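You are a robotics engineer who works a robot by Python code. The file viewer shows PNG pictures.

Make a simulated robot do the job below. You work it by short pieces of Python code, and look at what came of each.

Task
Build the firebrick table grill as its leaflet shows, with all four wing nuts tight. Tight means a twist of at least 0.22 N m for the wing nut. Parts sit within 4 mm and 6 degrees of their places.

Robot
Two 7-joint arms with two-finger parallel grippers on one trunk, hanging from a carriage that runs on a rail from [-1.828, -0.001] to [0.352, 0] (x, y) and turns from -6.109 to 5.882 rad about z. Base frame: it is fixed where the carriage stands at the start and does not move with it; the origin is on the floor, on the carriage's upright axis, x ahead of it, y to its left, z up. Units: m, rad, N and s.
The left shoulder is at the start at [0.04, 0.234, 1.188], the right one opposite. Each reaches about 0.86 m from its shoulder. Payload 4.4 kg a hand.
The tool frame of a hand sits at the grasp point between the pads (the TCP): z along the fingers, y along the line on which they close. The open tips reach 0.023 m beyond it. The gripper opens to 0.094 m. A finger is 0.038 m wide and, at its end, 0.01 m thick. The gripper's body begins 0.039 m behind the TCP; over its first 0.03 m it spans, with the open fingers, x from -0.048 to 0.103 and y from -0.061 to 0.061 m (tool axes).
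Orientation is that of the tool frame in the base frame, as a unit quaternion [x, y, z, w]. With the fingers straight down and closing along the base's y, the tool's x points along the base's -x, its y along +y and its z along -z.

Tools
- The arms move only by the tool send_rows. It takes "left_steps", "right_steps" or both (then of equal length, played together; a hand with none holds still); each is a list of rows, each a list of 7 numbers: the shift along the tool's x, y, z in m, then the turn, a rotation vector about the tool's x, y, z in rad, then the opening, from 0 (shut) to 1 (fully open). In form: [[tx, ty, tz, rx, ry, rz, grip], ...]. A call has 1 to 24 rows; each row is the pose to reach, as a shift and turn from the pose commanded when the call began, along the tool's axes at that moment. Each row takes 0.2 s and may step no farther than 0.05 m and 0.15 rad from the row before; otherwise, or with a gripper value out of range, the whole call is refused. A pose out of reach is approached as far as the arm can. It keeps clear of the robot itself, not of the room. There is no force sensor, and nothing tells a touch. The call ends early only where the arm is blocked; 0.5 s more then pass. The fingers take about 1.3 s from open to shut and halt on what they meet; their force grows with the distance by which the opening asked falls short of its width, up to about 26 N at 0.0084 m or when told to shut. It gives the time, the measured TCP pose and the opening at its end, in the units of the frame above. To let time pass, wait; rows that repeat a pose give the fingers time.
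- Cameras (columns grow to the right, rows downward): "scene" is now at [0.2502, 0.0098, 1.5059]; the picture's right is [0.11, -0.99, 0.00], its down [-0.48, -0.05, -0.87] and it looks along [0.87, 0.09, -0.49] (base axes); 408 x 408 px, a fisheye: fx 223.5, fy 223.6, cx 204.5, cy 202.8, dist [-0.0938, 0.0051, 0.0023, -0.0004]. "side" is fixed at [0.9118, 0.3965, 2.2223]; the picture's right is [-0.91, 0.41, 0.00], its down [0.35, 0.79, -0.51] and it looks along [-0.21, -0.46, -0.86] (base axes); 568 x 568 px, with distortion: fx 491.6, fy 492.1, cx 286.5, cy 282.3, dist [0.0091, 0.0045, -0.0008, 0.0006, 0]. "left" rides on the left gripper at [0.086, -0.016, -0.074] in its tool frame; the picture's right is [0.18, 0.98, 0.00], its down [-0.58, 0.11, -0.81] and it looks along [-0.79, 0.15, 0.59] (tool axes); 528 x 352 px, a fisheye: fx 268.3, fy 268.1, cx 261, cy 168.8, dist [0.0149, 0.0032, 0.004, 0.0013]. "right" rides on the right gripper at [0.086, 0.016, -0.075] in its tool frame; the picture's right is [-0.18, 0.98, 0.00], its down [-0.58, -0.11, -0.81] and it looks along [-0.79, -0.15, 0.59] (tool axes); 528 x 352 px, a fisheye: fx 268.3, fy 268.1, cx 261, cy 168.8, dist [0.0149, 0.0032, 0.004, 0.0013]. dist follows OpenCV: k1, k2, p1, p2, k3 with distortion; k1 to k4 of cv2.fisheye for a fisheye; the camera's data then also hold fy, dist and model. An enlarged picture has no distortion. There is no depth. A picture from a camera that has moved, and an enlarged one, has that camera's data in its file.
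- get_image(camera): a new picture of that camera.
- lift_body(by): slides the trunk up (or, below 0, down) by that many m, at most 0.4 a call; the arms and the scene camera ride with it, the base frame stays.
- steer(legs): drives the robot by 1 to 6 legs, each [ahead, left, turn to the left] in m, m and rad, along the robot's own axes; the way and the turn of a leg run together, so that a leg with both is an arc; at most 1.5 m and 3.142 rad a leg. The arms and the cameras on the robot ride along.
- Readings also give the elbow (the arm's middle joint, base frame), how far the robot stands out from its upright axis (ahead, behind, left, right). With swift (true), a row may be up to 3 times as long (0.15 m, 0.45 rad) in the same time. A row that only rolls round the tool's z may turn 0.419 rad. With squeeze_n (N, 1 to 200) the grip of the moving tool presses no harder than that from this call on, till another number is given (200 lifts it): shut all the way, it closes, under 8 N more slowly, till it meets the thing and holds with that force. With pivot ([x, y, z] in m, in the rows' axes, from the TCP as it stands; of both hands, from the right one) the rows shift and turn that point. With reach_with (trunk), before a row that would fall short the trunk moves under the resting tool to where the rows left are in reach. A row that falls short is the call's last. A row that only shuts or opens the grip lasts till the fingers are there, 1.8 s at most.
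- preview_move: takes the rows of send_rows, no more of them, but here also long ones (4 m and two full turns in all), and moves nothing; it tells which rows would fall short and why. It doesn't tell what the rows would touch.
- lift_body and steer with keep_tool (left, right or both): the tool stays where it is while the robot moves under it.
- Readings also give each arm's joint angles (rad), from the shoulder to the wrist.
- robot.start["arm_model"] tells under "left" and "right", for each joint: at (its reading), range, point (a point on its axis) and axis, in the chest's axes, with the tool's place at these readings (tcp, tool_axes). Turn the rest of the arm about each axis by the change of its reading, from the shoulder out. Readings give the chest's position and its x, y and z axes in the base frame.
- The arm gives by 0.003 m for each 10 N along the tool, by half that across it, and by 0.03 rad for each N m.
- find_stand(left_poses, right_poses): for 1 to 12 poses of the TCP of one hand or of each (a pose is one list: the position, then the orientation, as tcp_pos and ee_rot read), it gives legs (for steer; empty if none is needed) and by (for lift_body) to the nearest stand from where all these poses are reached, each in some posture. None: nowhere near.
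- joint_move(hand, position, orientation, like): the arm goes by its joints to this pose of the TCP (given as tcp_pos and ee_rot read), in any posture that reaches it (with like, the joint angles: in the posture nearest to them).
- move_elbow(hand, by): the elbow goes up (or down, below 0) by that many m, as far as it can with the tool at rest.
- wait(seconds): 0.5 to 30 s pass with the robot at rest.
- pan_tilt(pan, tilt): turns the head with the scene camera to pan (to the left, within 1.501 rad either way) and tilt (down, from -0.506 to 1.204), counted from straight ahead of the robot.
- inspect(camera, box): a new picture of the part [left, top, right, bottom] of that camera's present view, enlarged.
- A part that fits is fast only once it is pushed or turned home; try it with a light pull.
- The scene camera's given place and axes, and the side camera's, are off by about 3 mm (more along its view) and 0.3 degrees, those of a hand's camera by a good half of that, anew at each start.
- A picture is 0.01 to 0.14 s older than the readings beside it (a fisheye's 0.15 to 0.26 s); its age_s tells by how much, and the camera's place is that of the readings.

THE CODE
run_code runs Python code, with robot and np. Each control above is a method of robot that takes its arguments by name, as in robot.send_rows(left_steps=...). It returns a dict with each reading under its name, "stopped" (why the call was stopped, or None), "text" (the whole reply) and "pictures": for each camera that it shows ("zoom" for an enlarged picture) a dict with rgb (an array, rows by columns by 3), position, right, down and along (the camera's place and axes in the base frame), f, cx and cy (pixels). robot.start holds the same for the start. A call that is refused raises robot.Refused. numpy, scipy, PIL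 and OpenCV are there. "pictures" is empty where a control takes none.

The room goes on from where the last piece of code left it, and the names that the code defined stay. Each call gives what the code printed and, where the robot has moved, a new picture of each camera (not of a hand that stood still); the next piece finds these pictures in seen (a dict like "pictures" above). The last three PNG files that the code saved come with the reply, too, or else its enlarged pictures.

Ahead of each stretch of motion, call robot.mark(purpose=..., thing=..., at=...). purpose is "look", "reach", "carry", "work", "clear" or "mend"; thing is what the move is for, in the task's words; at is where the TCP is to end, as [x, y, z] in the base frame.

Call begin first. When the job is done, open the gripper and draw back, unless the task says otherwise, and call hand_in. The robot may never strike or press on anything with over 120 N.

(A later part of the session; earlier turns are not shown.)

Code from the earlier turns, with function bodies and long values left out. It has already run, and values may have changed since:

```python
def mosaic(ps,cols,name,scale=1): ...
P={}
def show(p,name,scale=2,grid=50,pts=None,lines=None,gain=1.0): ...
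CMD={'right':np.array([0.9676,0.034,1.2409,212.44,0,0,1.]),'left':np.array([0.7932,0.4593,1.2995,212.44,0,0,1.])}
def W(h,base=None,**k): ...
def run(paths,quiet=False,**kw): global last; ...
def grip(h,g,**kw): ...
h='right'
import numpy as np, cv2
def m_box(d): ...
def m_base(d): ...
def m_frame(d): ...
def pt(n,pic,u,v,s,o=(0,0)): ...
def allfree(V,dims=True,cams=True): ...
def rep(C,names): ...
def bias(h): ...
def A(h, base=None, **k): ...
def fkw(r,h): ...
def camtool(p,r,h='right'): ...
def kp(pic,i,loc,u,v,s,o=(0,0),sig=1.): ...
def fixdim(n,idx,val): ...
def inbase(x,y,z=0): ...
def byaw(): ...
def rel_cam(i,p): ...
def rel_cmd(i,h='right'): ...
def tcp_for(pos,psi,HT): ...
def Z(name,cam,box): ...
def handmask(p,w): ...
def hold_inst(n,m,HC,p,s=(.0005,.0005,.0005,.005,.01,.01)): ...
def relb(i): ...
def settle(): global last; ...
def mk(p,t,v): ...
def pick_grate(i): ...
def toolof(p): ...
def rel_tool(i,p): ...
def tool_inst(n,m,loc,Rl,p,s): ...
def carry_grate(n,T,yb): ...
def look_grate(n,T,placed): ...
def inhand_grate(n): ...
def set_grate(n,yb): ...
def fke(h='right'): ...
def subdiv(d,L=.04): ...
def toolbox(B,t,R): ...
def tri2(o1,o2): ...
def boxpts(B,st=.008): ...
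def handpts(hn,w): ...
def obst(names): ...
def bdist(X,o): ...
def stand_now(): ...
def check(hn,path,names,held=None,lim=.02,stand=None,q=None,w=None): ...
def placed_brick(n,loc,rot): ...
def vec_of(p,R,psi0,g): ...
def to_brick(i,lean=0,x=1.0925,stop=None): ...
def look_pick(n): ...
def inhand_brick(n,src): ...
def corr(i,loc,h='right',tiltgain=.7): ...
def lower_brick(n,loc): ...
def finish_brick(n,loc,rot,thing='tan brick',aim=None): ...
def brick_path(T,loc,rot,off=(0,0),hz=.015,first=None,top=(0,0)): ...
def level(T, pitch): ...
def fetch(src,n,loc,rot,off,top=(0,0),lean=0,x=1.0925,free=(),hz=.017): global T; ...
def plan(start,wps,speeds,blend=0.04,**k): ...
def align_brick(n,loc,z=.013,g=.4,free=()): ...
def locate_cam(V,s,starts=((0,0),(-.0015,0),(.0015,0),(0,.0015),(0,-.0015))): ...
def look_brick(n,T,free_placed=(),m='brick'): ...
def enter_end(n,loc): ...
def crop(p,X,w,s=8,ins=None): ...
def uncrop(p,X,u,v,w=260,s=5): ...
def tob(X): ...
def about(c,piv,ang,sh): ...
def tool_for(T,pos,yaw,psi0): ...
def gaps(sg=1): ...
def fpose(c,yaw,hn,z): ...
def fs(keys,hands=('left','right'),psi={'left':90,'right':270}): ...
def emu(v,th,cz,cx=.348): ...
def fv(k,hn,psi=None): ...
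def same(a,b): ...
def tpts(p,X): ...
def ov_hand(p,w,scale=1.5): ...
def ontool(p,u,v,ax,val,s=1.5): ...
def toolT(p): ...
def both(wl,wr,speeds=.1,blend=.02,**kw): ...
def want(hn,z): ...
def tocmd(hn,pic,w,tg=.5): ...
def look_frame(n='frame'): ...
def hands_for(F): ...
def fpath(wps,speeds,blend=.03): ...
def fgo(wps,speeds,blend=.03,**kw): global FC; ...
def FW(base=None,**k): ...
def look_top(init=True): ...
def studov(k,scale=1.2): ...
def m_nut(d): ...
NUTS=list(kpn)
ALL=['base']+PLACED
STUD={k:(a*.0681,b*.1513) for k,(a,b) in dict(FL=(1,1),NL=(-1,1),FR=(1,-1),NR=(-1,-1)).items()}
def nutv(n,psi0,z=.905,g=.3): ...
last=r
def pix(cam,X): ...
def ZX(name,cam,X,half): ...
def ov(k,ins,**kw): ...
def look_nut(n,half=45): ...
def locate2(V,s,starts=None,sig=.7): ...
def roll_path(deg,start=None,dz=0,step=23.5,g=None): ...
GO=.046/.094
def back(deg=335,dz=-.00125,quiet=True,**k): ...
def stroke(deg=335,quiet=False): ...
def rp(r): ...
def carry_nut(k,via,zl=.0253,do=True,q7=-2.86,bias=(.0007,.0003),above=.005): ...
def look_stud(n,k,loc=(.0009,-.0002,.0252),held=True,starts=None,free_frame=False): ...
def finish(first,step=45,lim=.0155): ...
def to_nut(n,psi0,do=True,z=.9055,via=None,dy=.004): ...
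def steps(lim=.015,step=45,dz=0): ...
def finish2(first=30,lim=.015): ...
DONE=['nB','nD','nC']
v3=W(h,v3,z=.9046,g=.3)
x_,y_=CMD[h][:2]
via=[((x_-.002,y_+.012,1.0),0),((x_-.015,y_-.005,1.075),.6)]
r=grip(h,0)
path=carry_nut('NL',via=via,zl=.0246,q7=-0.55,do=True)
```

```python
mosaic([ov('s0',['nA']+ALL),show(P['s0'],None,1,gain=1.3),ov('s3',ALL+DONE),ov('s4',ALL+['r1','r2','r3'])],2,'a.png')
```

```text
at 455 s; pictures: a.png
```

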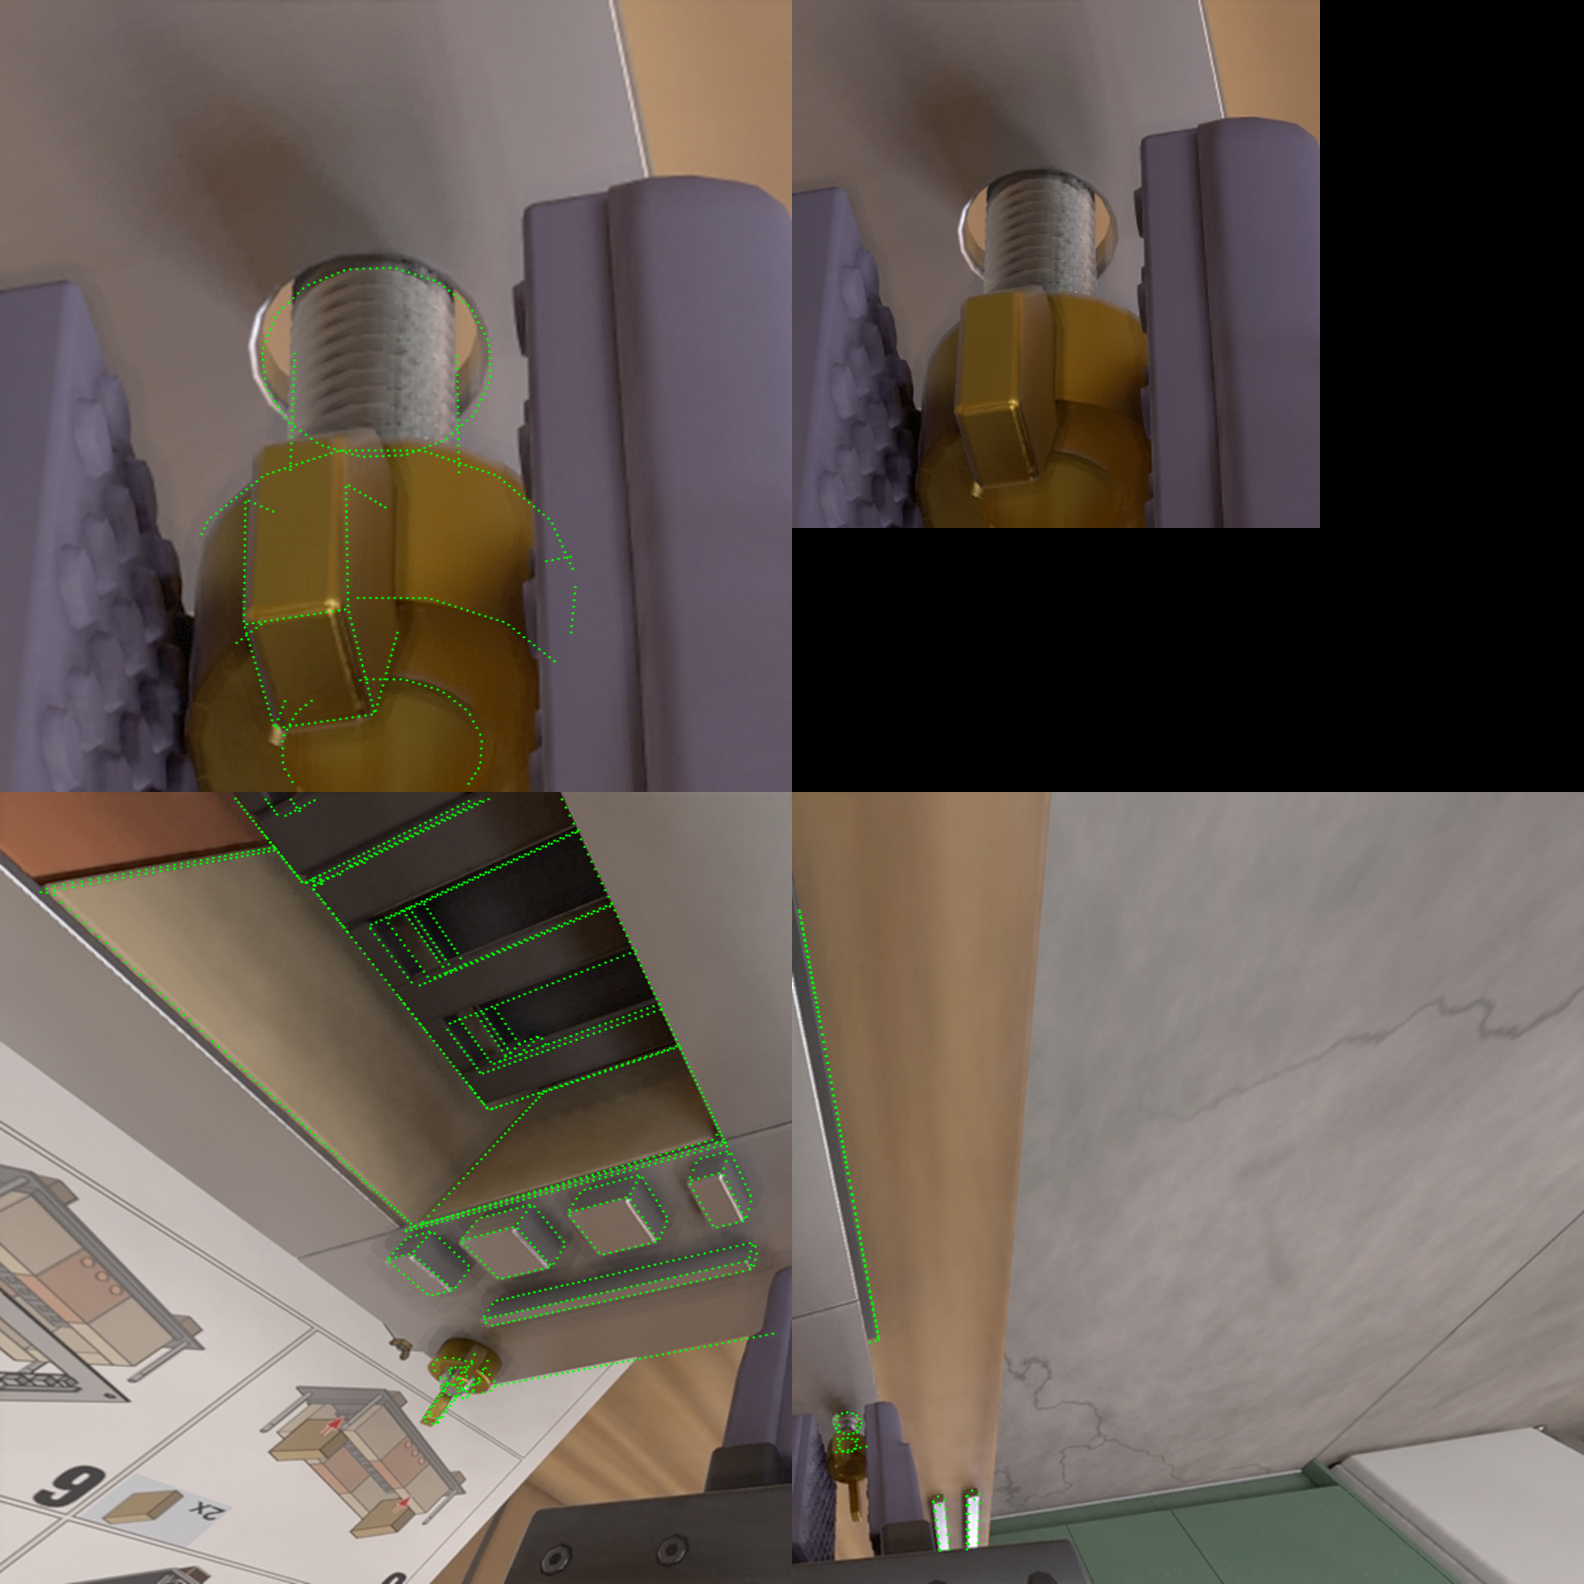

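```python
a=W(h,dx=.0008,dy=.0019,dz=-.002);b=W(h,a,dz=-.003);c=W(h,a,dz=-.007)
run({h:np.array([a,b,c])});settle();print(fke())
look_stud('nA','NL',loc=(.0005,-.0006,.0245))
```

```text
t=456.1 n=3 right cmd [  0.7696  -0.3361   1.0317 265.061    0.03    -0.05     0.    ] err mm [-0.6 -0.8 -0.2] deg [-0.03  0.05 -0.  ] w 0.0157 q [1.503, 1.464, -1.723, 2.225, 1.431, -1.403, -0.545] el [0.5551, -0.576, 1.2525] chest 1.2618
[-0.9 -1.8 -0.5]
[(381, [-0.2, -2.3, 0.1]), (346, [0.9, -2.1, -0.5]), (311, [1.2, -0.5, -0.4])]
s1:nA 151/212 0.6;
true-cmd [ 0.  -0.3 -1. ] tilt [0.17 0.14] fk [-0.9 -1.8 -0.5] nut in tool [ 0.5 -0.6 24.4] stud in tool [ 1.4 -0.  20.3]
nut-stud [ 0.7  0.9 -4.1] tilt [-1.3 -1.1] yaw-hand -0.7
at 457 s; pictures: scene, right, side, a.png
```

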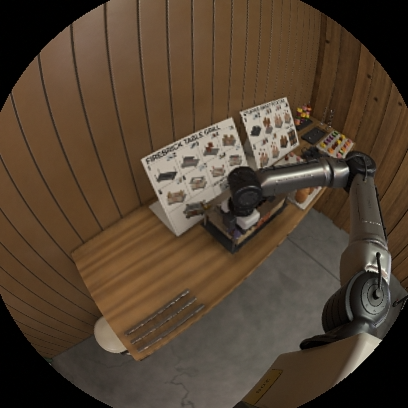

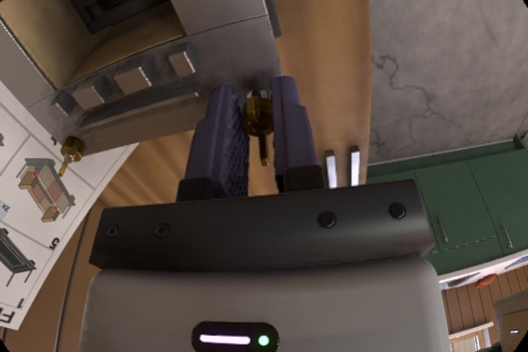

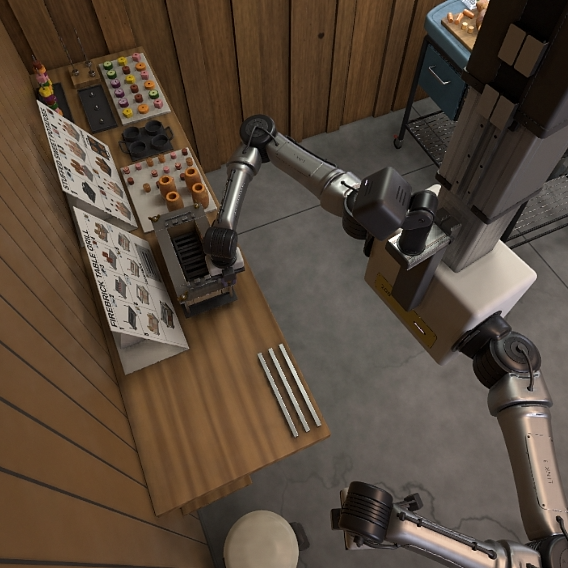

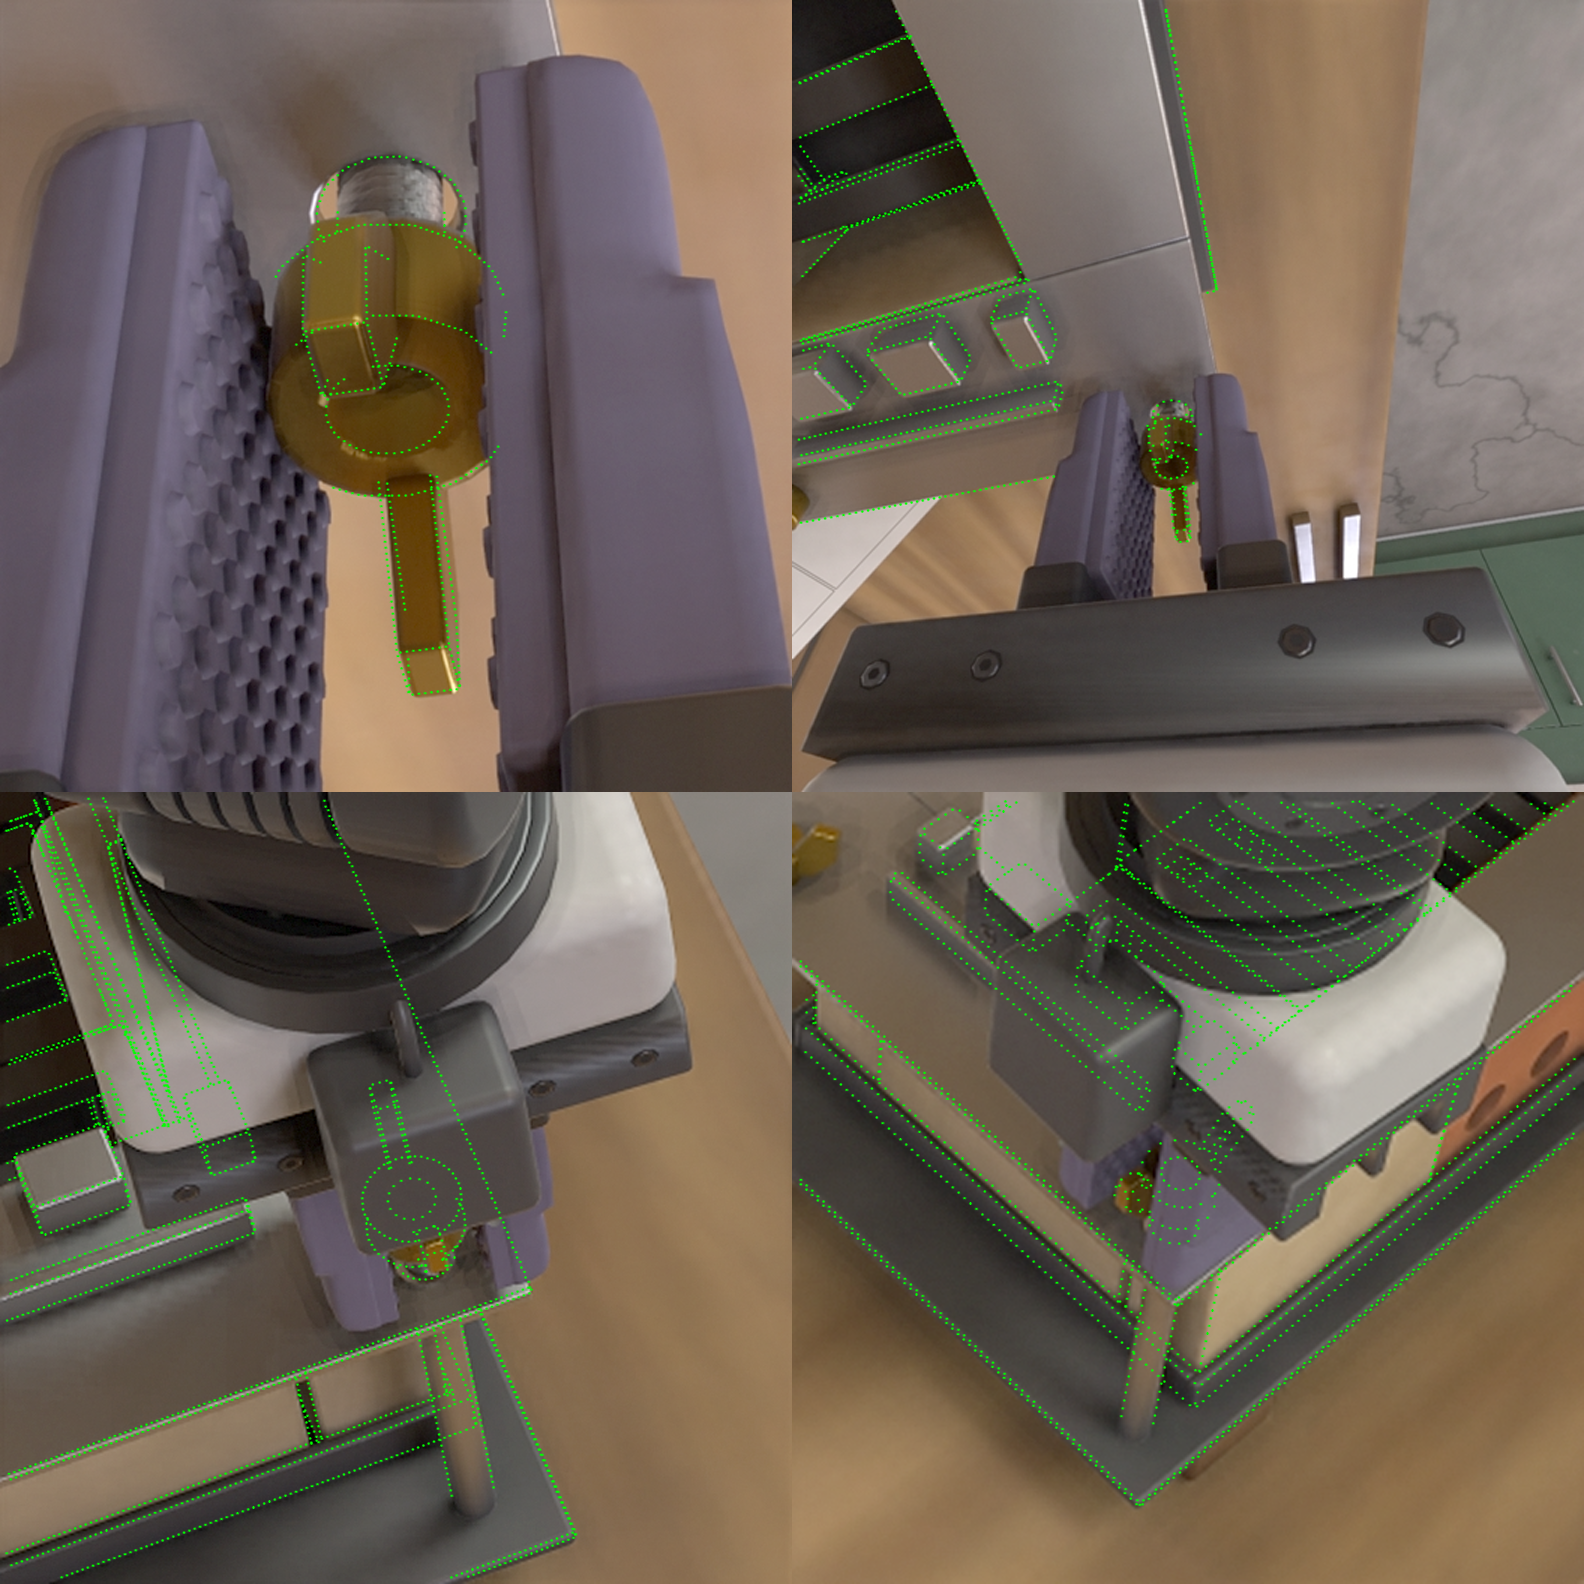

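```python
a=W(h,dx=-.0003,dy=-.0004,dz=-.004);b=W(h,a,z=1.0237)
run({h:np.array([a,b])});settle();print(fke())
look_stud('nA','NL',loc=(.0005,-.0006,.0244))
```

```text
t=457.2 n=2 right cmd [  0.7693  -0.3365   1.0237 265.061    0.03    -0.05     0.    ] err mm [-1.5 -1.7  1.8] deg [-0.03  0.05 -0.  ] w 0.0157 q [1.489, 1.464, -1.728, 2.222, 1.417, -1.386, -0.545] el [0.555, -0.5791, 1.2521] chest 1.2619
[-0.9 -2.4  1.6]
[(425, [0.0, -1.5, -0.1]), (414, [-1.5, -1.5, 0.7]), (412, [-0.5, -0.9, -0.9])]
s1:nA 153/213 0.7;
true-cmd [-1.  -1.3  1.5] tilt [0.08 0.14] fk [-0.9 -2.4  1.6] nut in tool [ 1.  -0.7 24.4] stud in tool [-0.2 -1.2 14.8]
nut-stud [-0.6 -1.2 -9.5] tilt [-1.9 -1.2] yaw-hand -1.0
at 458 s; pictures: scene, right, side, a.png
```

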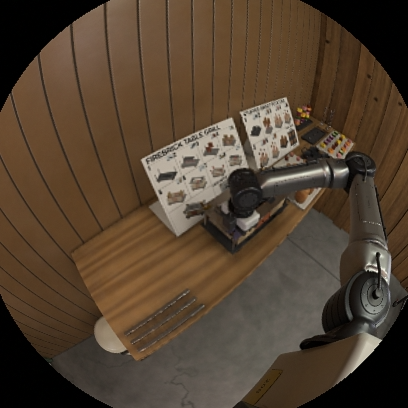

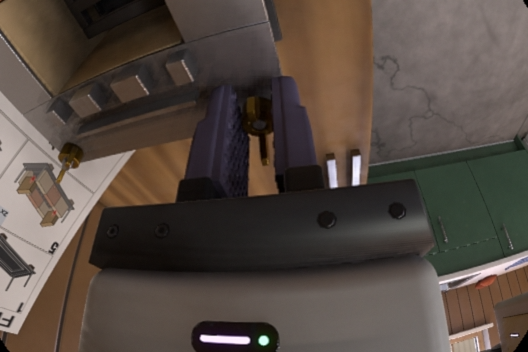

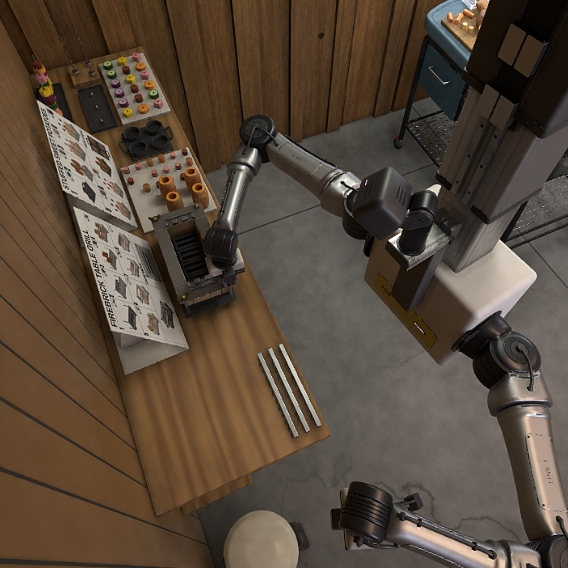

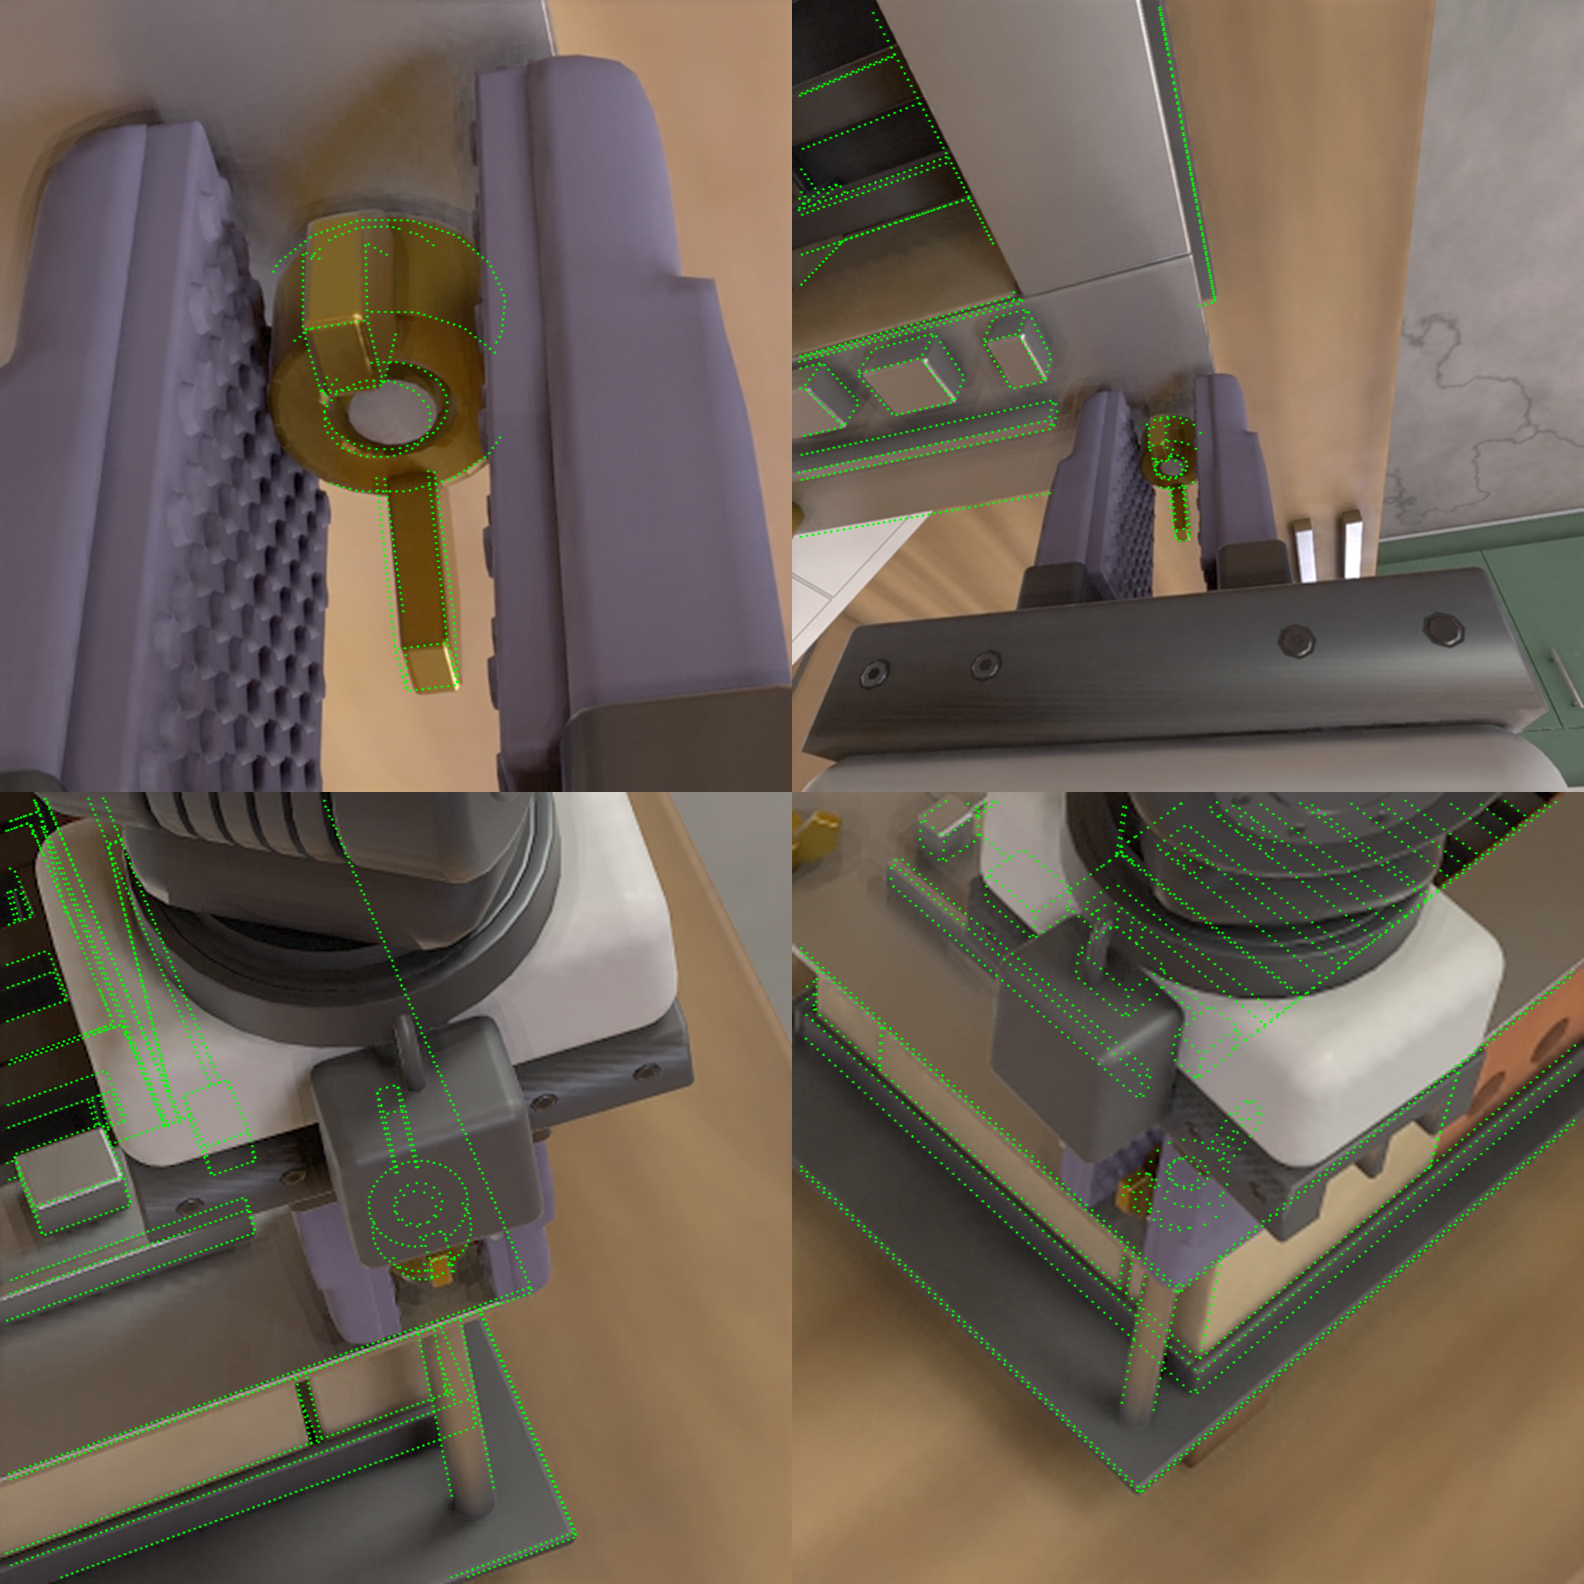

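```python
p=roll_path(198,dz=-.001)
check(h,p,[n for n in ALL if n!='base']+DONE,lim=.012,w=.017)
mk('work','wing nut',p[-1])
run({h:p});settle();print(fke());rp(last)
Z('s1','right',[205,70,315,180]);ZX('s5','side',inbase(*STUD['NL'],.1056),24);ZX('s6','scene',inbase(*STUD['NL'],.1056),24)
mosaic([show(P['s1'],None,1.5,gain=1.5),ov('s5',ALL),ov('s6',ALL)],2,'a.png')
```

```text
ikerr 0.000 q [ 1.45  1.46 -1.7   2.22  1.41 -1.38  2.91] n 10 ['fing-B3 8@2', 'fing-B1 12@3', 'fing-FR 4@8']
t=460.1 n=10 right cmd [ 0.7693 -0.3365  1.0227 67.061   0.03   -0.05    0.    ] err mm [-0.7  0.6  2.5] deg [-0.22 -0.08  0.26] w 0.0157 q [1.522, 1.459, -1.765, 2.224, 1.414, -1.382, 2.915] el [0.5558, -0.5746, 1.2549] chest 1.2623
[-1.3 -1.   2.6]
67 0.0157 2.915 0.26
at 461 s; pictures: scene, right, side, a.png
```

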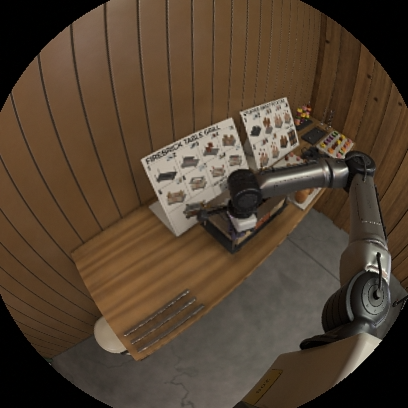

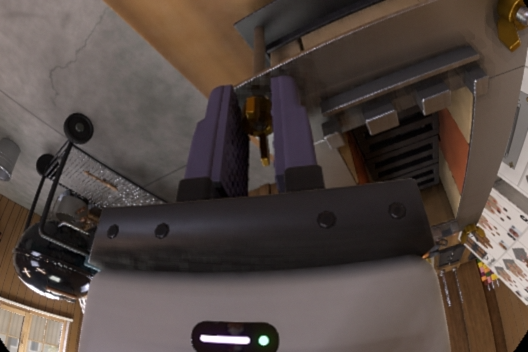

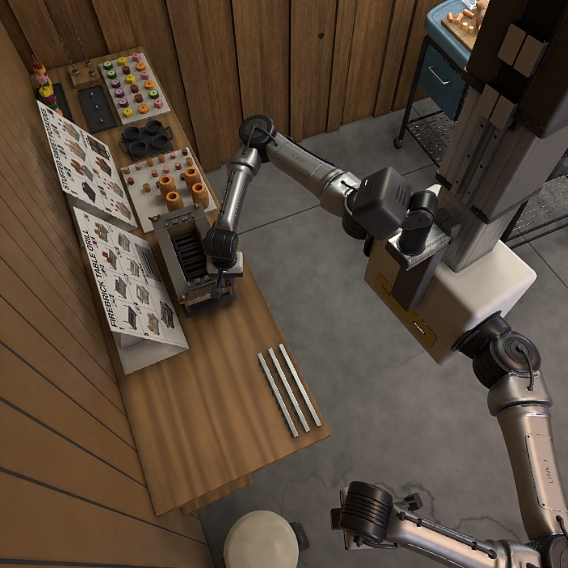

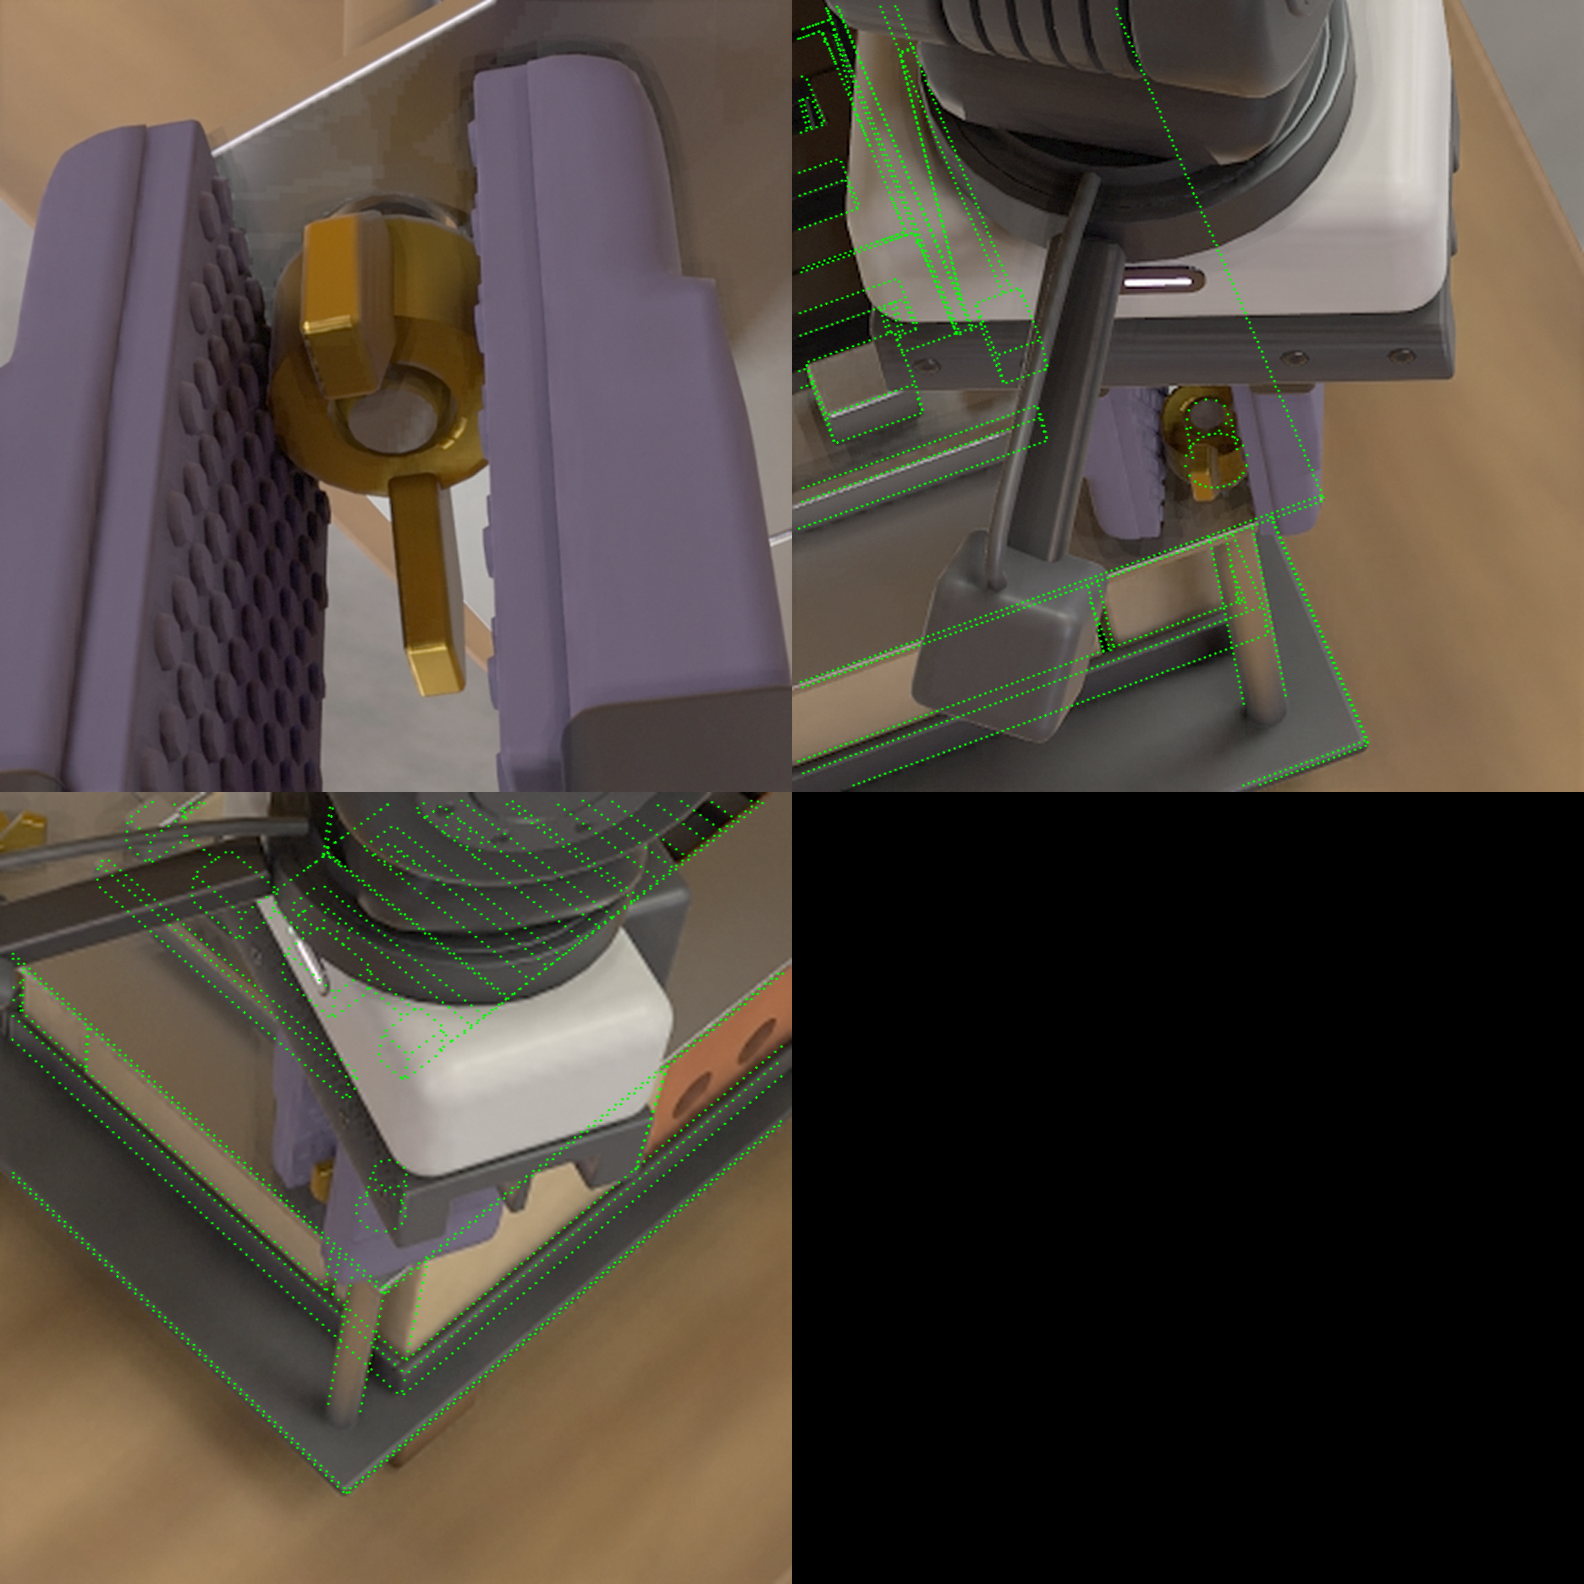

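```python
a=W(h,dz=.0025);b=W(h,a,g=GO);c=W(h,b,z=1.0358)
run({h:np.vstack([a,b,c,roll_path(-335,c)])},squeeze_n=17,quiet=True)
r=stroke(335);rp(r)
settle();print(fke())
Z('s1','right',[205,70,315,180]);ZX('s5','side',inbase(*STUD['NL'],.1056),24)
mosaic([show(P['s1'],None,1.5,gain=1.5),ov('s5',ALL)],2,'a.png')
```

```text
t=471.3 n=17 right cmd [ 0.7693 -0.3365  1.0358 67.061   0.03   -0.05    0.1011] err mm [-0.7  0.6 -0.3] deg [-0.09  0.15 -0.22] w 0.0097 q [1.525, 1.464, -1.738, 2.227, 1.436, -1.405, 2.915] el [0.5548, -0.5774, 1.256] chest 1.2645
67 0.0097 2.915 -0.22
[-0.8  1.   0.5]
at 472 s; pictures: scene, right, side, a.png
```

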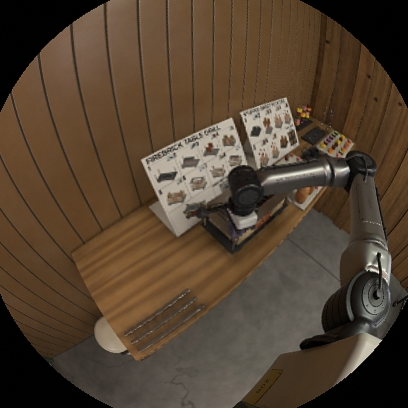

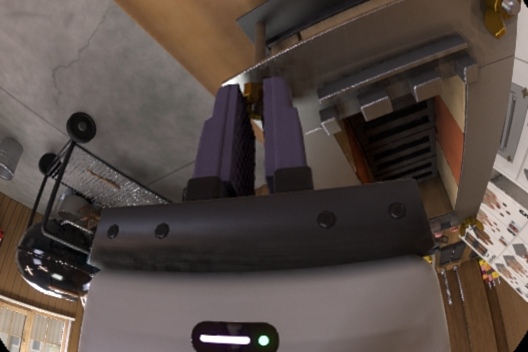

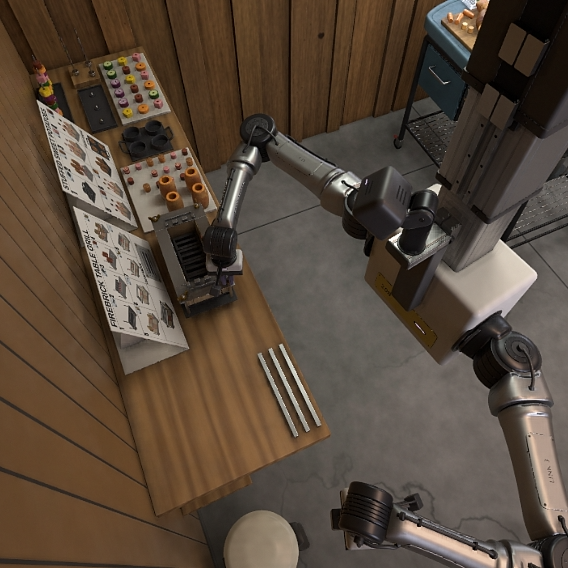

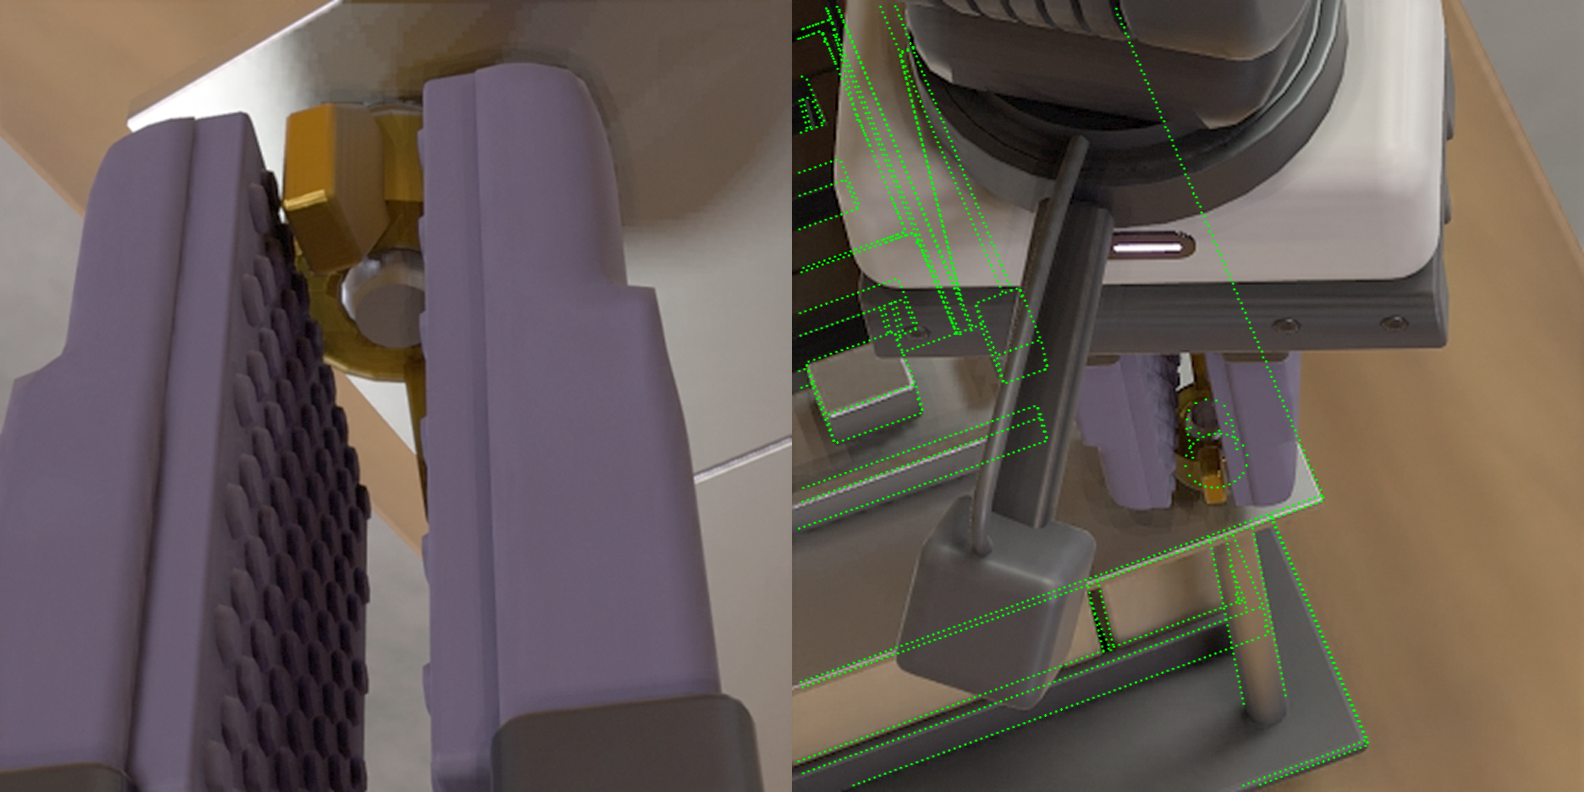

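```python
for i in range(2):
    back(335,dz=-.0012)
    r=stroke(335,quiet=True);rp(r)
    if r['right_width']>.0125: break
settle();print(fke(),CMD[h]);rp(last)
Z('s1','right',[205,70,315,180]);ZX('s5','side',inbase(*STUD['NL'],.1056),24)
mosaic([show(P['s1'],None,1.5,gain=1.5),ov('s5',ALL)],2,'a.png')
```

```text
67 0.0091 2.909 -0.06
67 0.0094 2.913 -0.16
[-0.5 -0.8 -1.1] [ 0.7693 -0.3365  1.0334 67.061   0.03   -0.05    0.1011]
67 0.0093 2.909 0.1
at 491 s; pictures: scene, right, side, a.png
```

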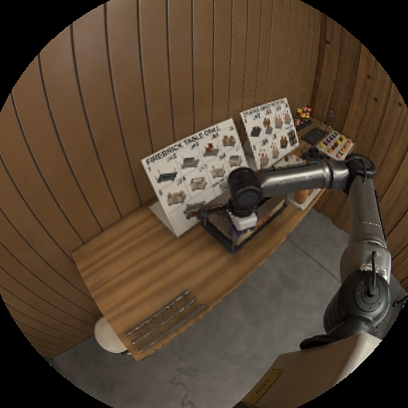

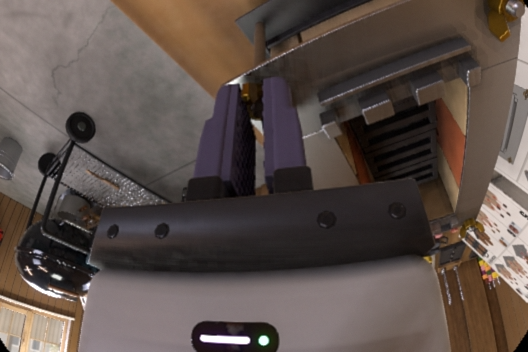

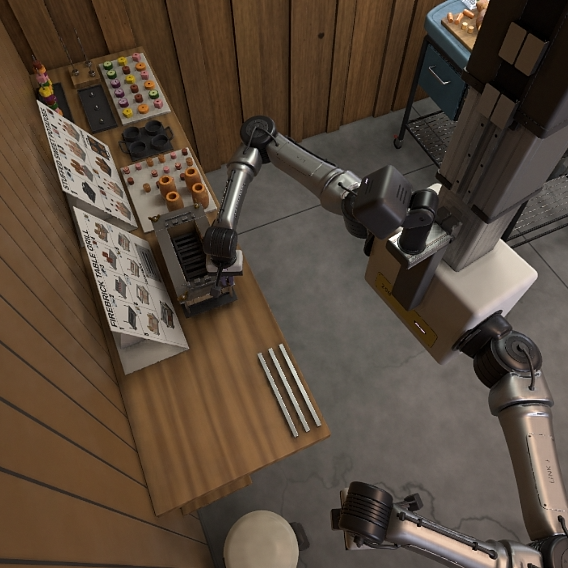

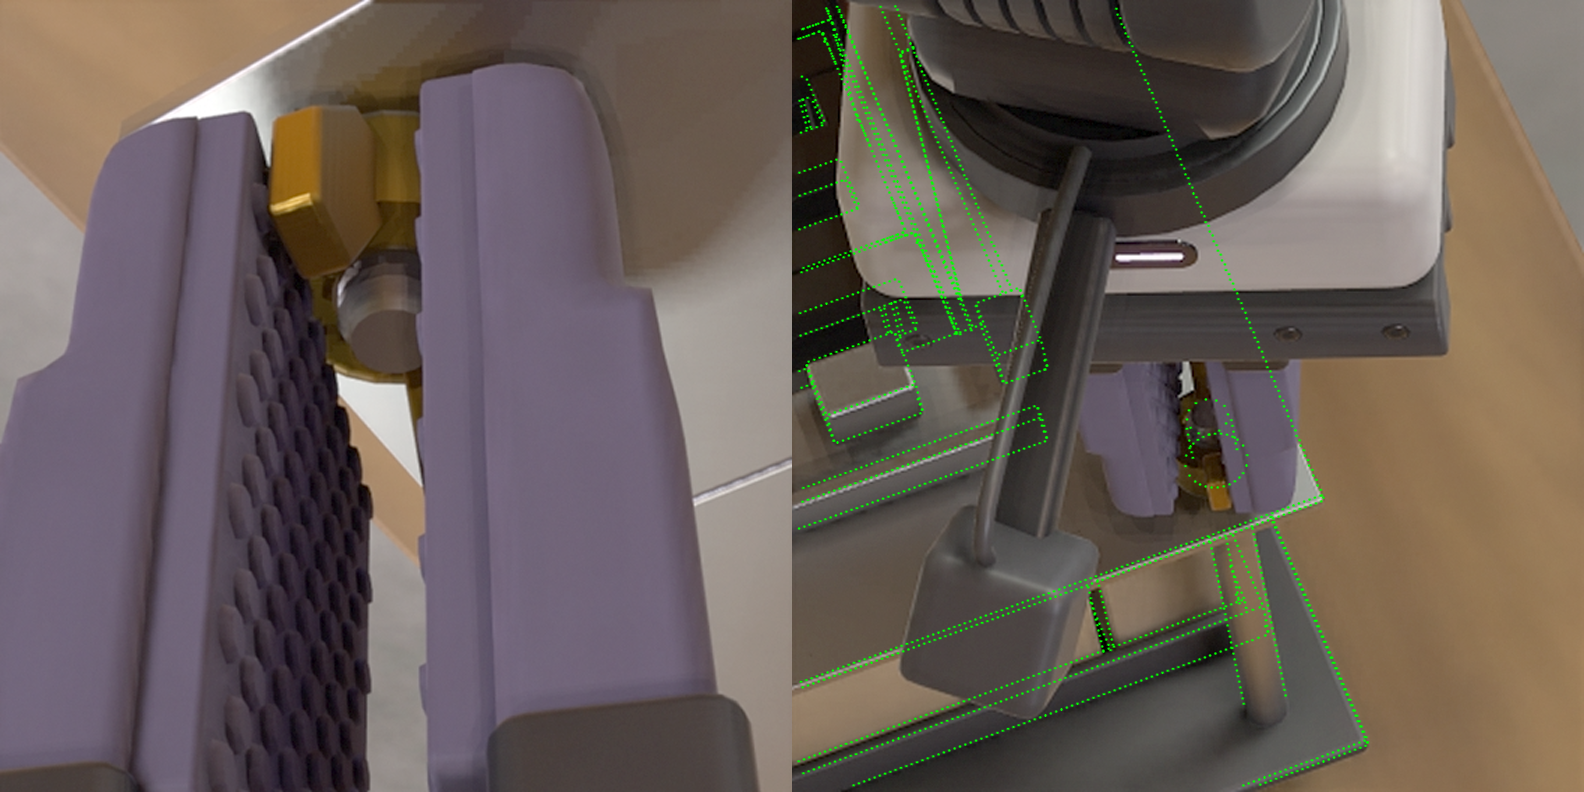

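```python
back(191,dz=0)
finish2(first=60)
```

```text
198 0.0099 0.621 0.13
163 0.01 1.237 -0.08
128 0.01 1.848 -0.27
93 0.01 2.459 -0.31
67 0.0098 2.908 0.1
67 0.0099 2.904 0.19
[ 0.7693 -0.3365  1.0334 66.6477  0.03   -0.05    0.1011] [ 0.3  0.5 -0.2]
at 503 s; pictures: scene, side, a.png
```

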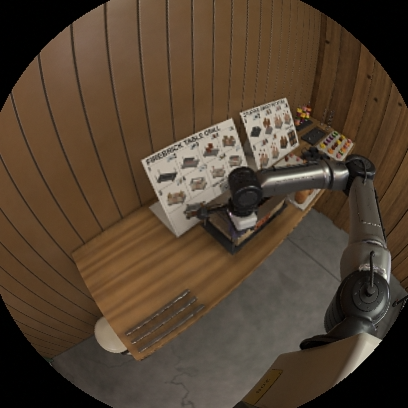

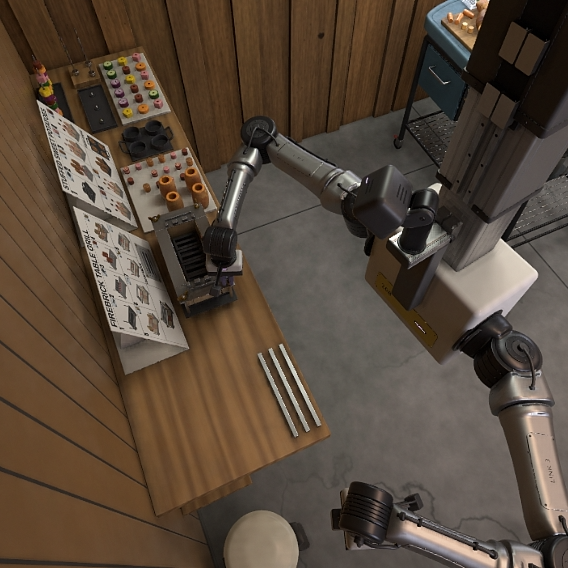

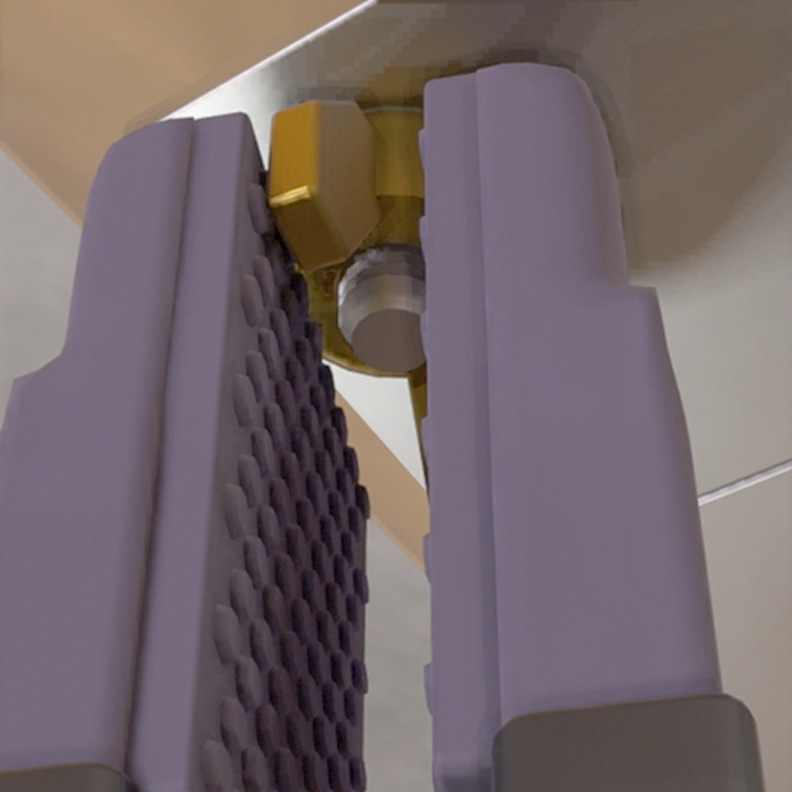

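```python
back(191,dz=-.0002)
finish2(first=40)
```

```text
218 0.0118 0.279 0.06
183 0.018 0.874 0.79
183 0.018 0.876 0.79
[  0.7693  -0.3365   1.0332 182.6477   0.03    -0.05     0.1011] [-0.9 -0.6  0. ]
at 511 s; pictures: scene, right, side, a.png
```

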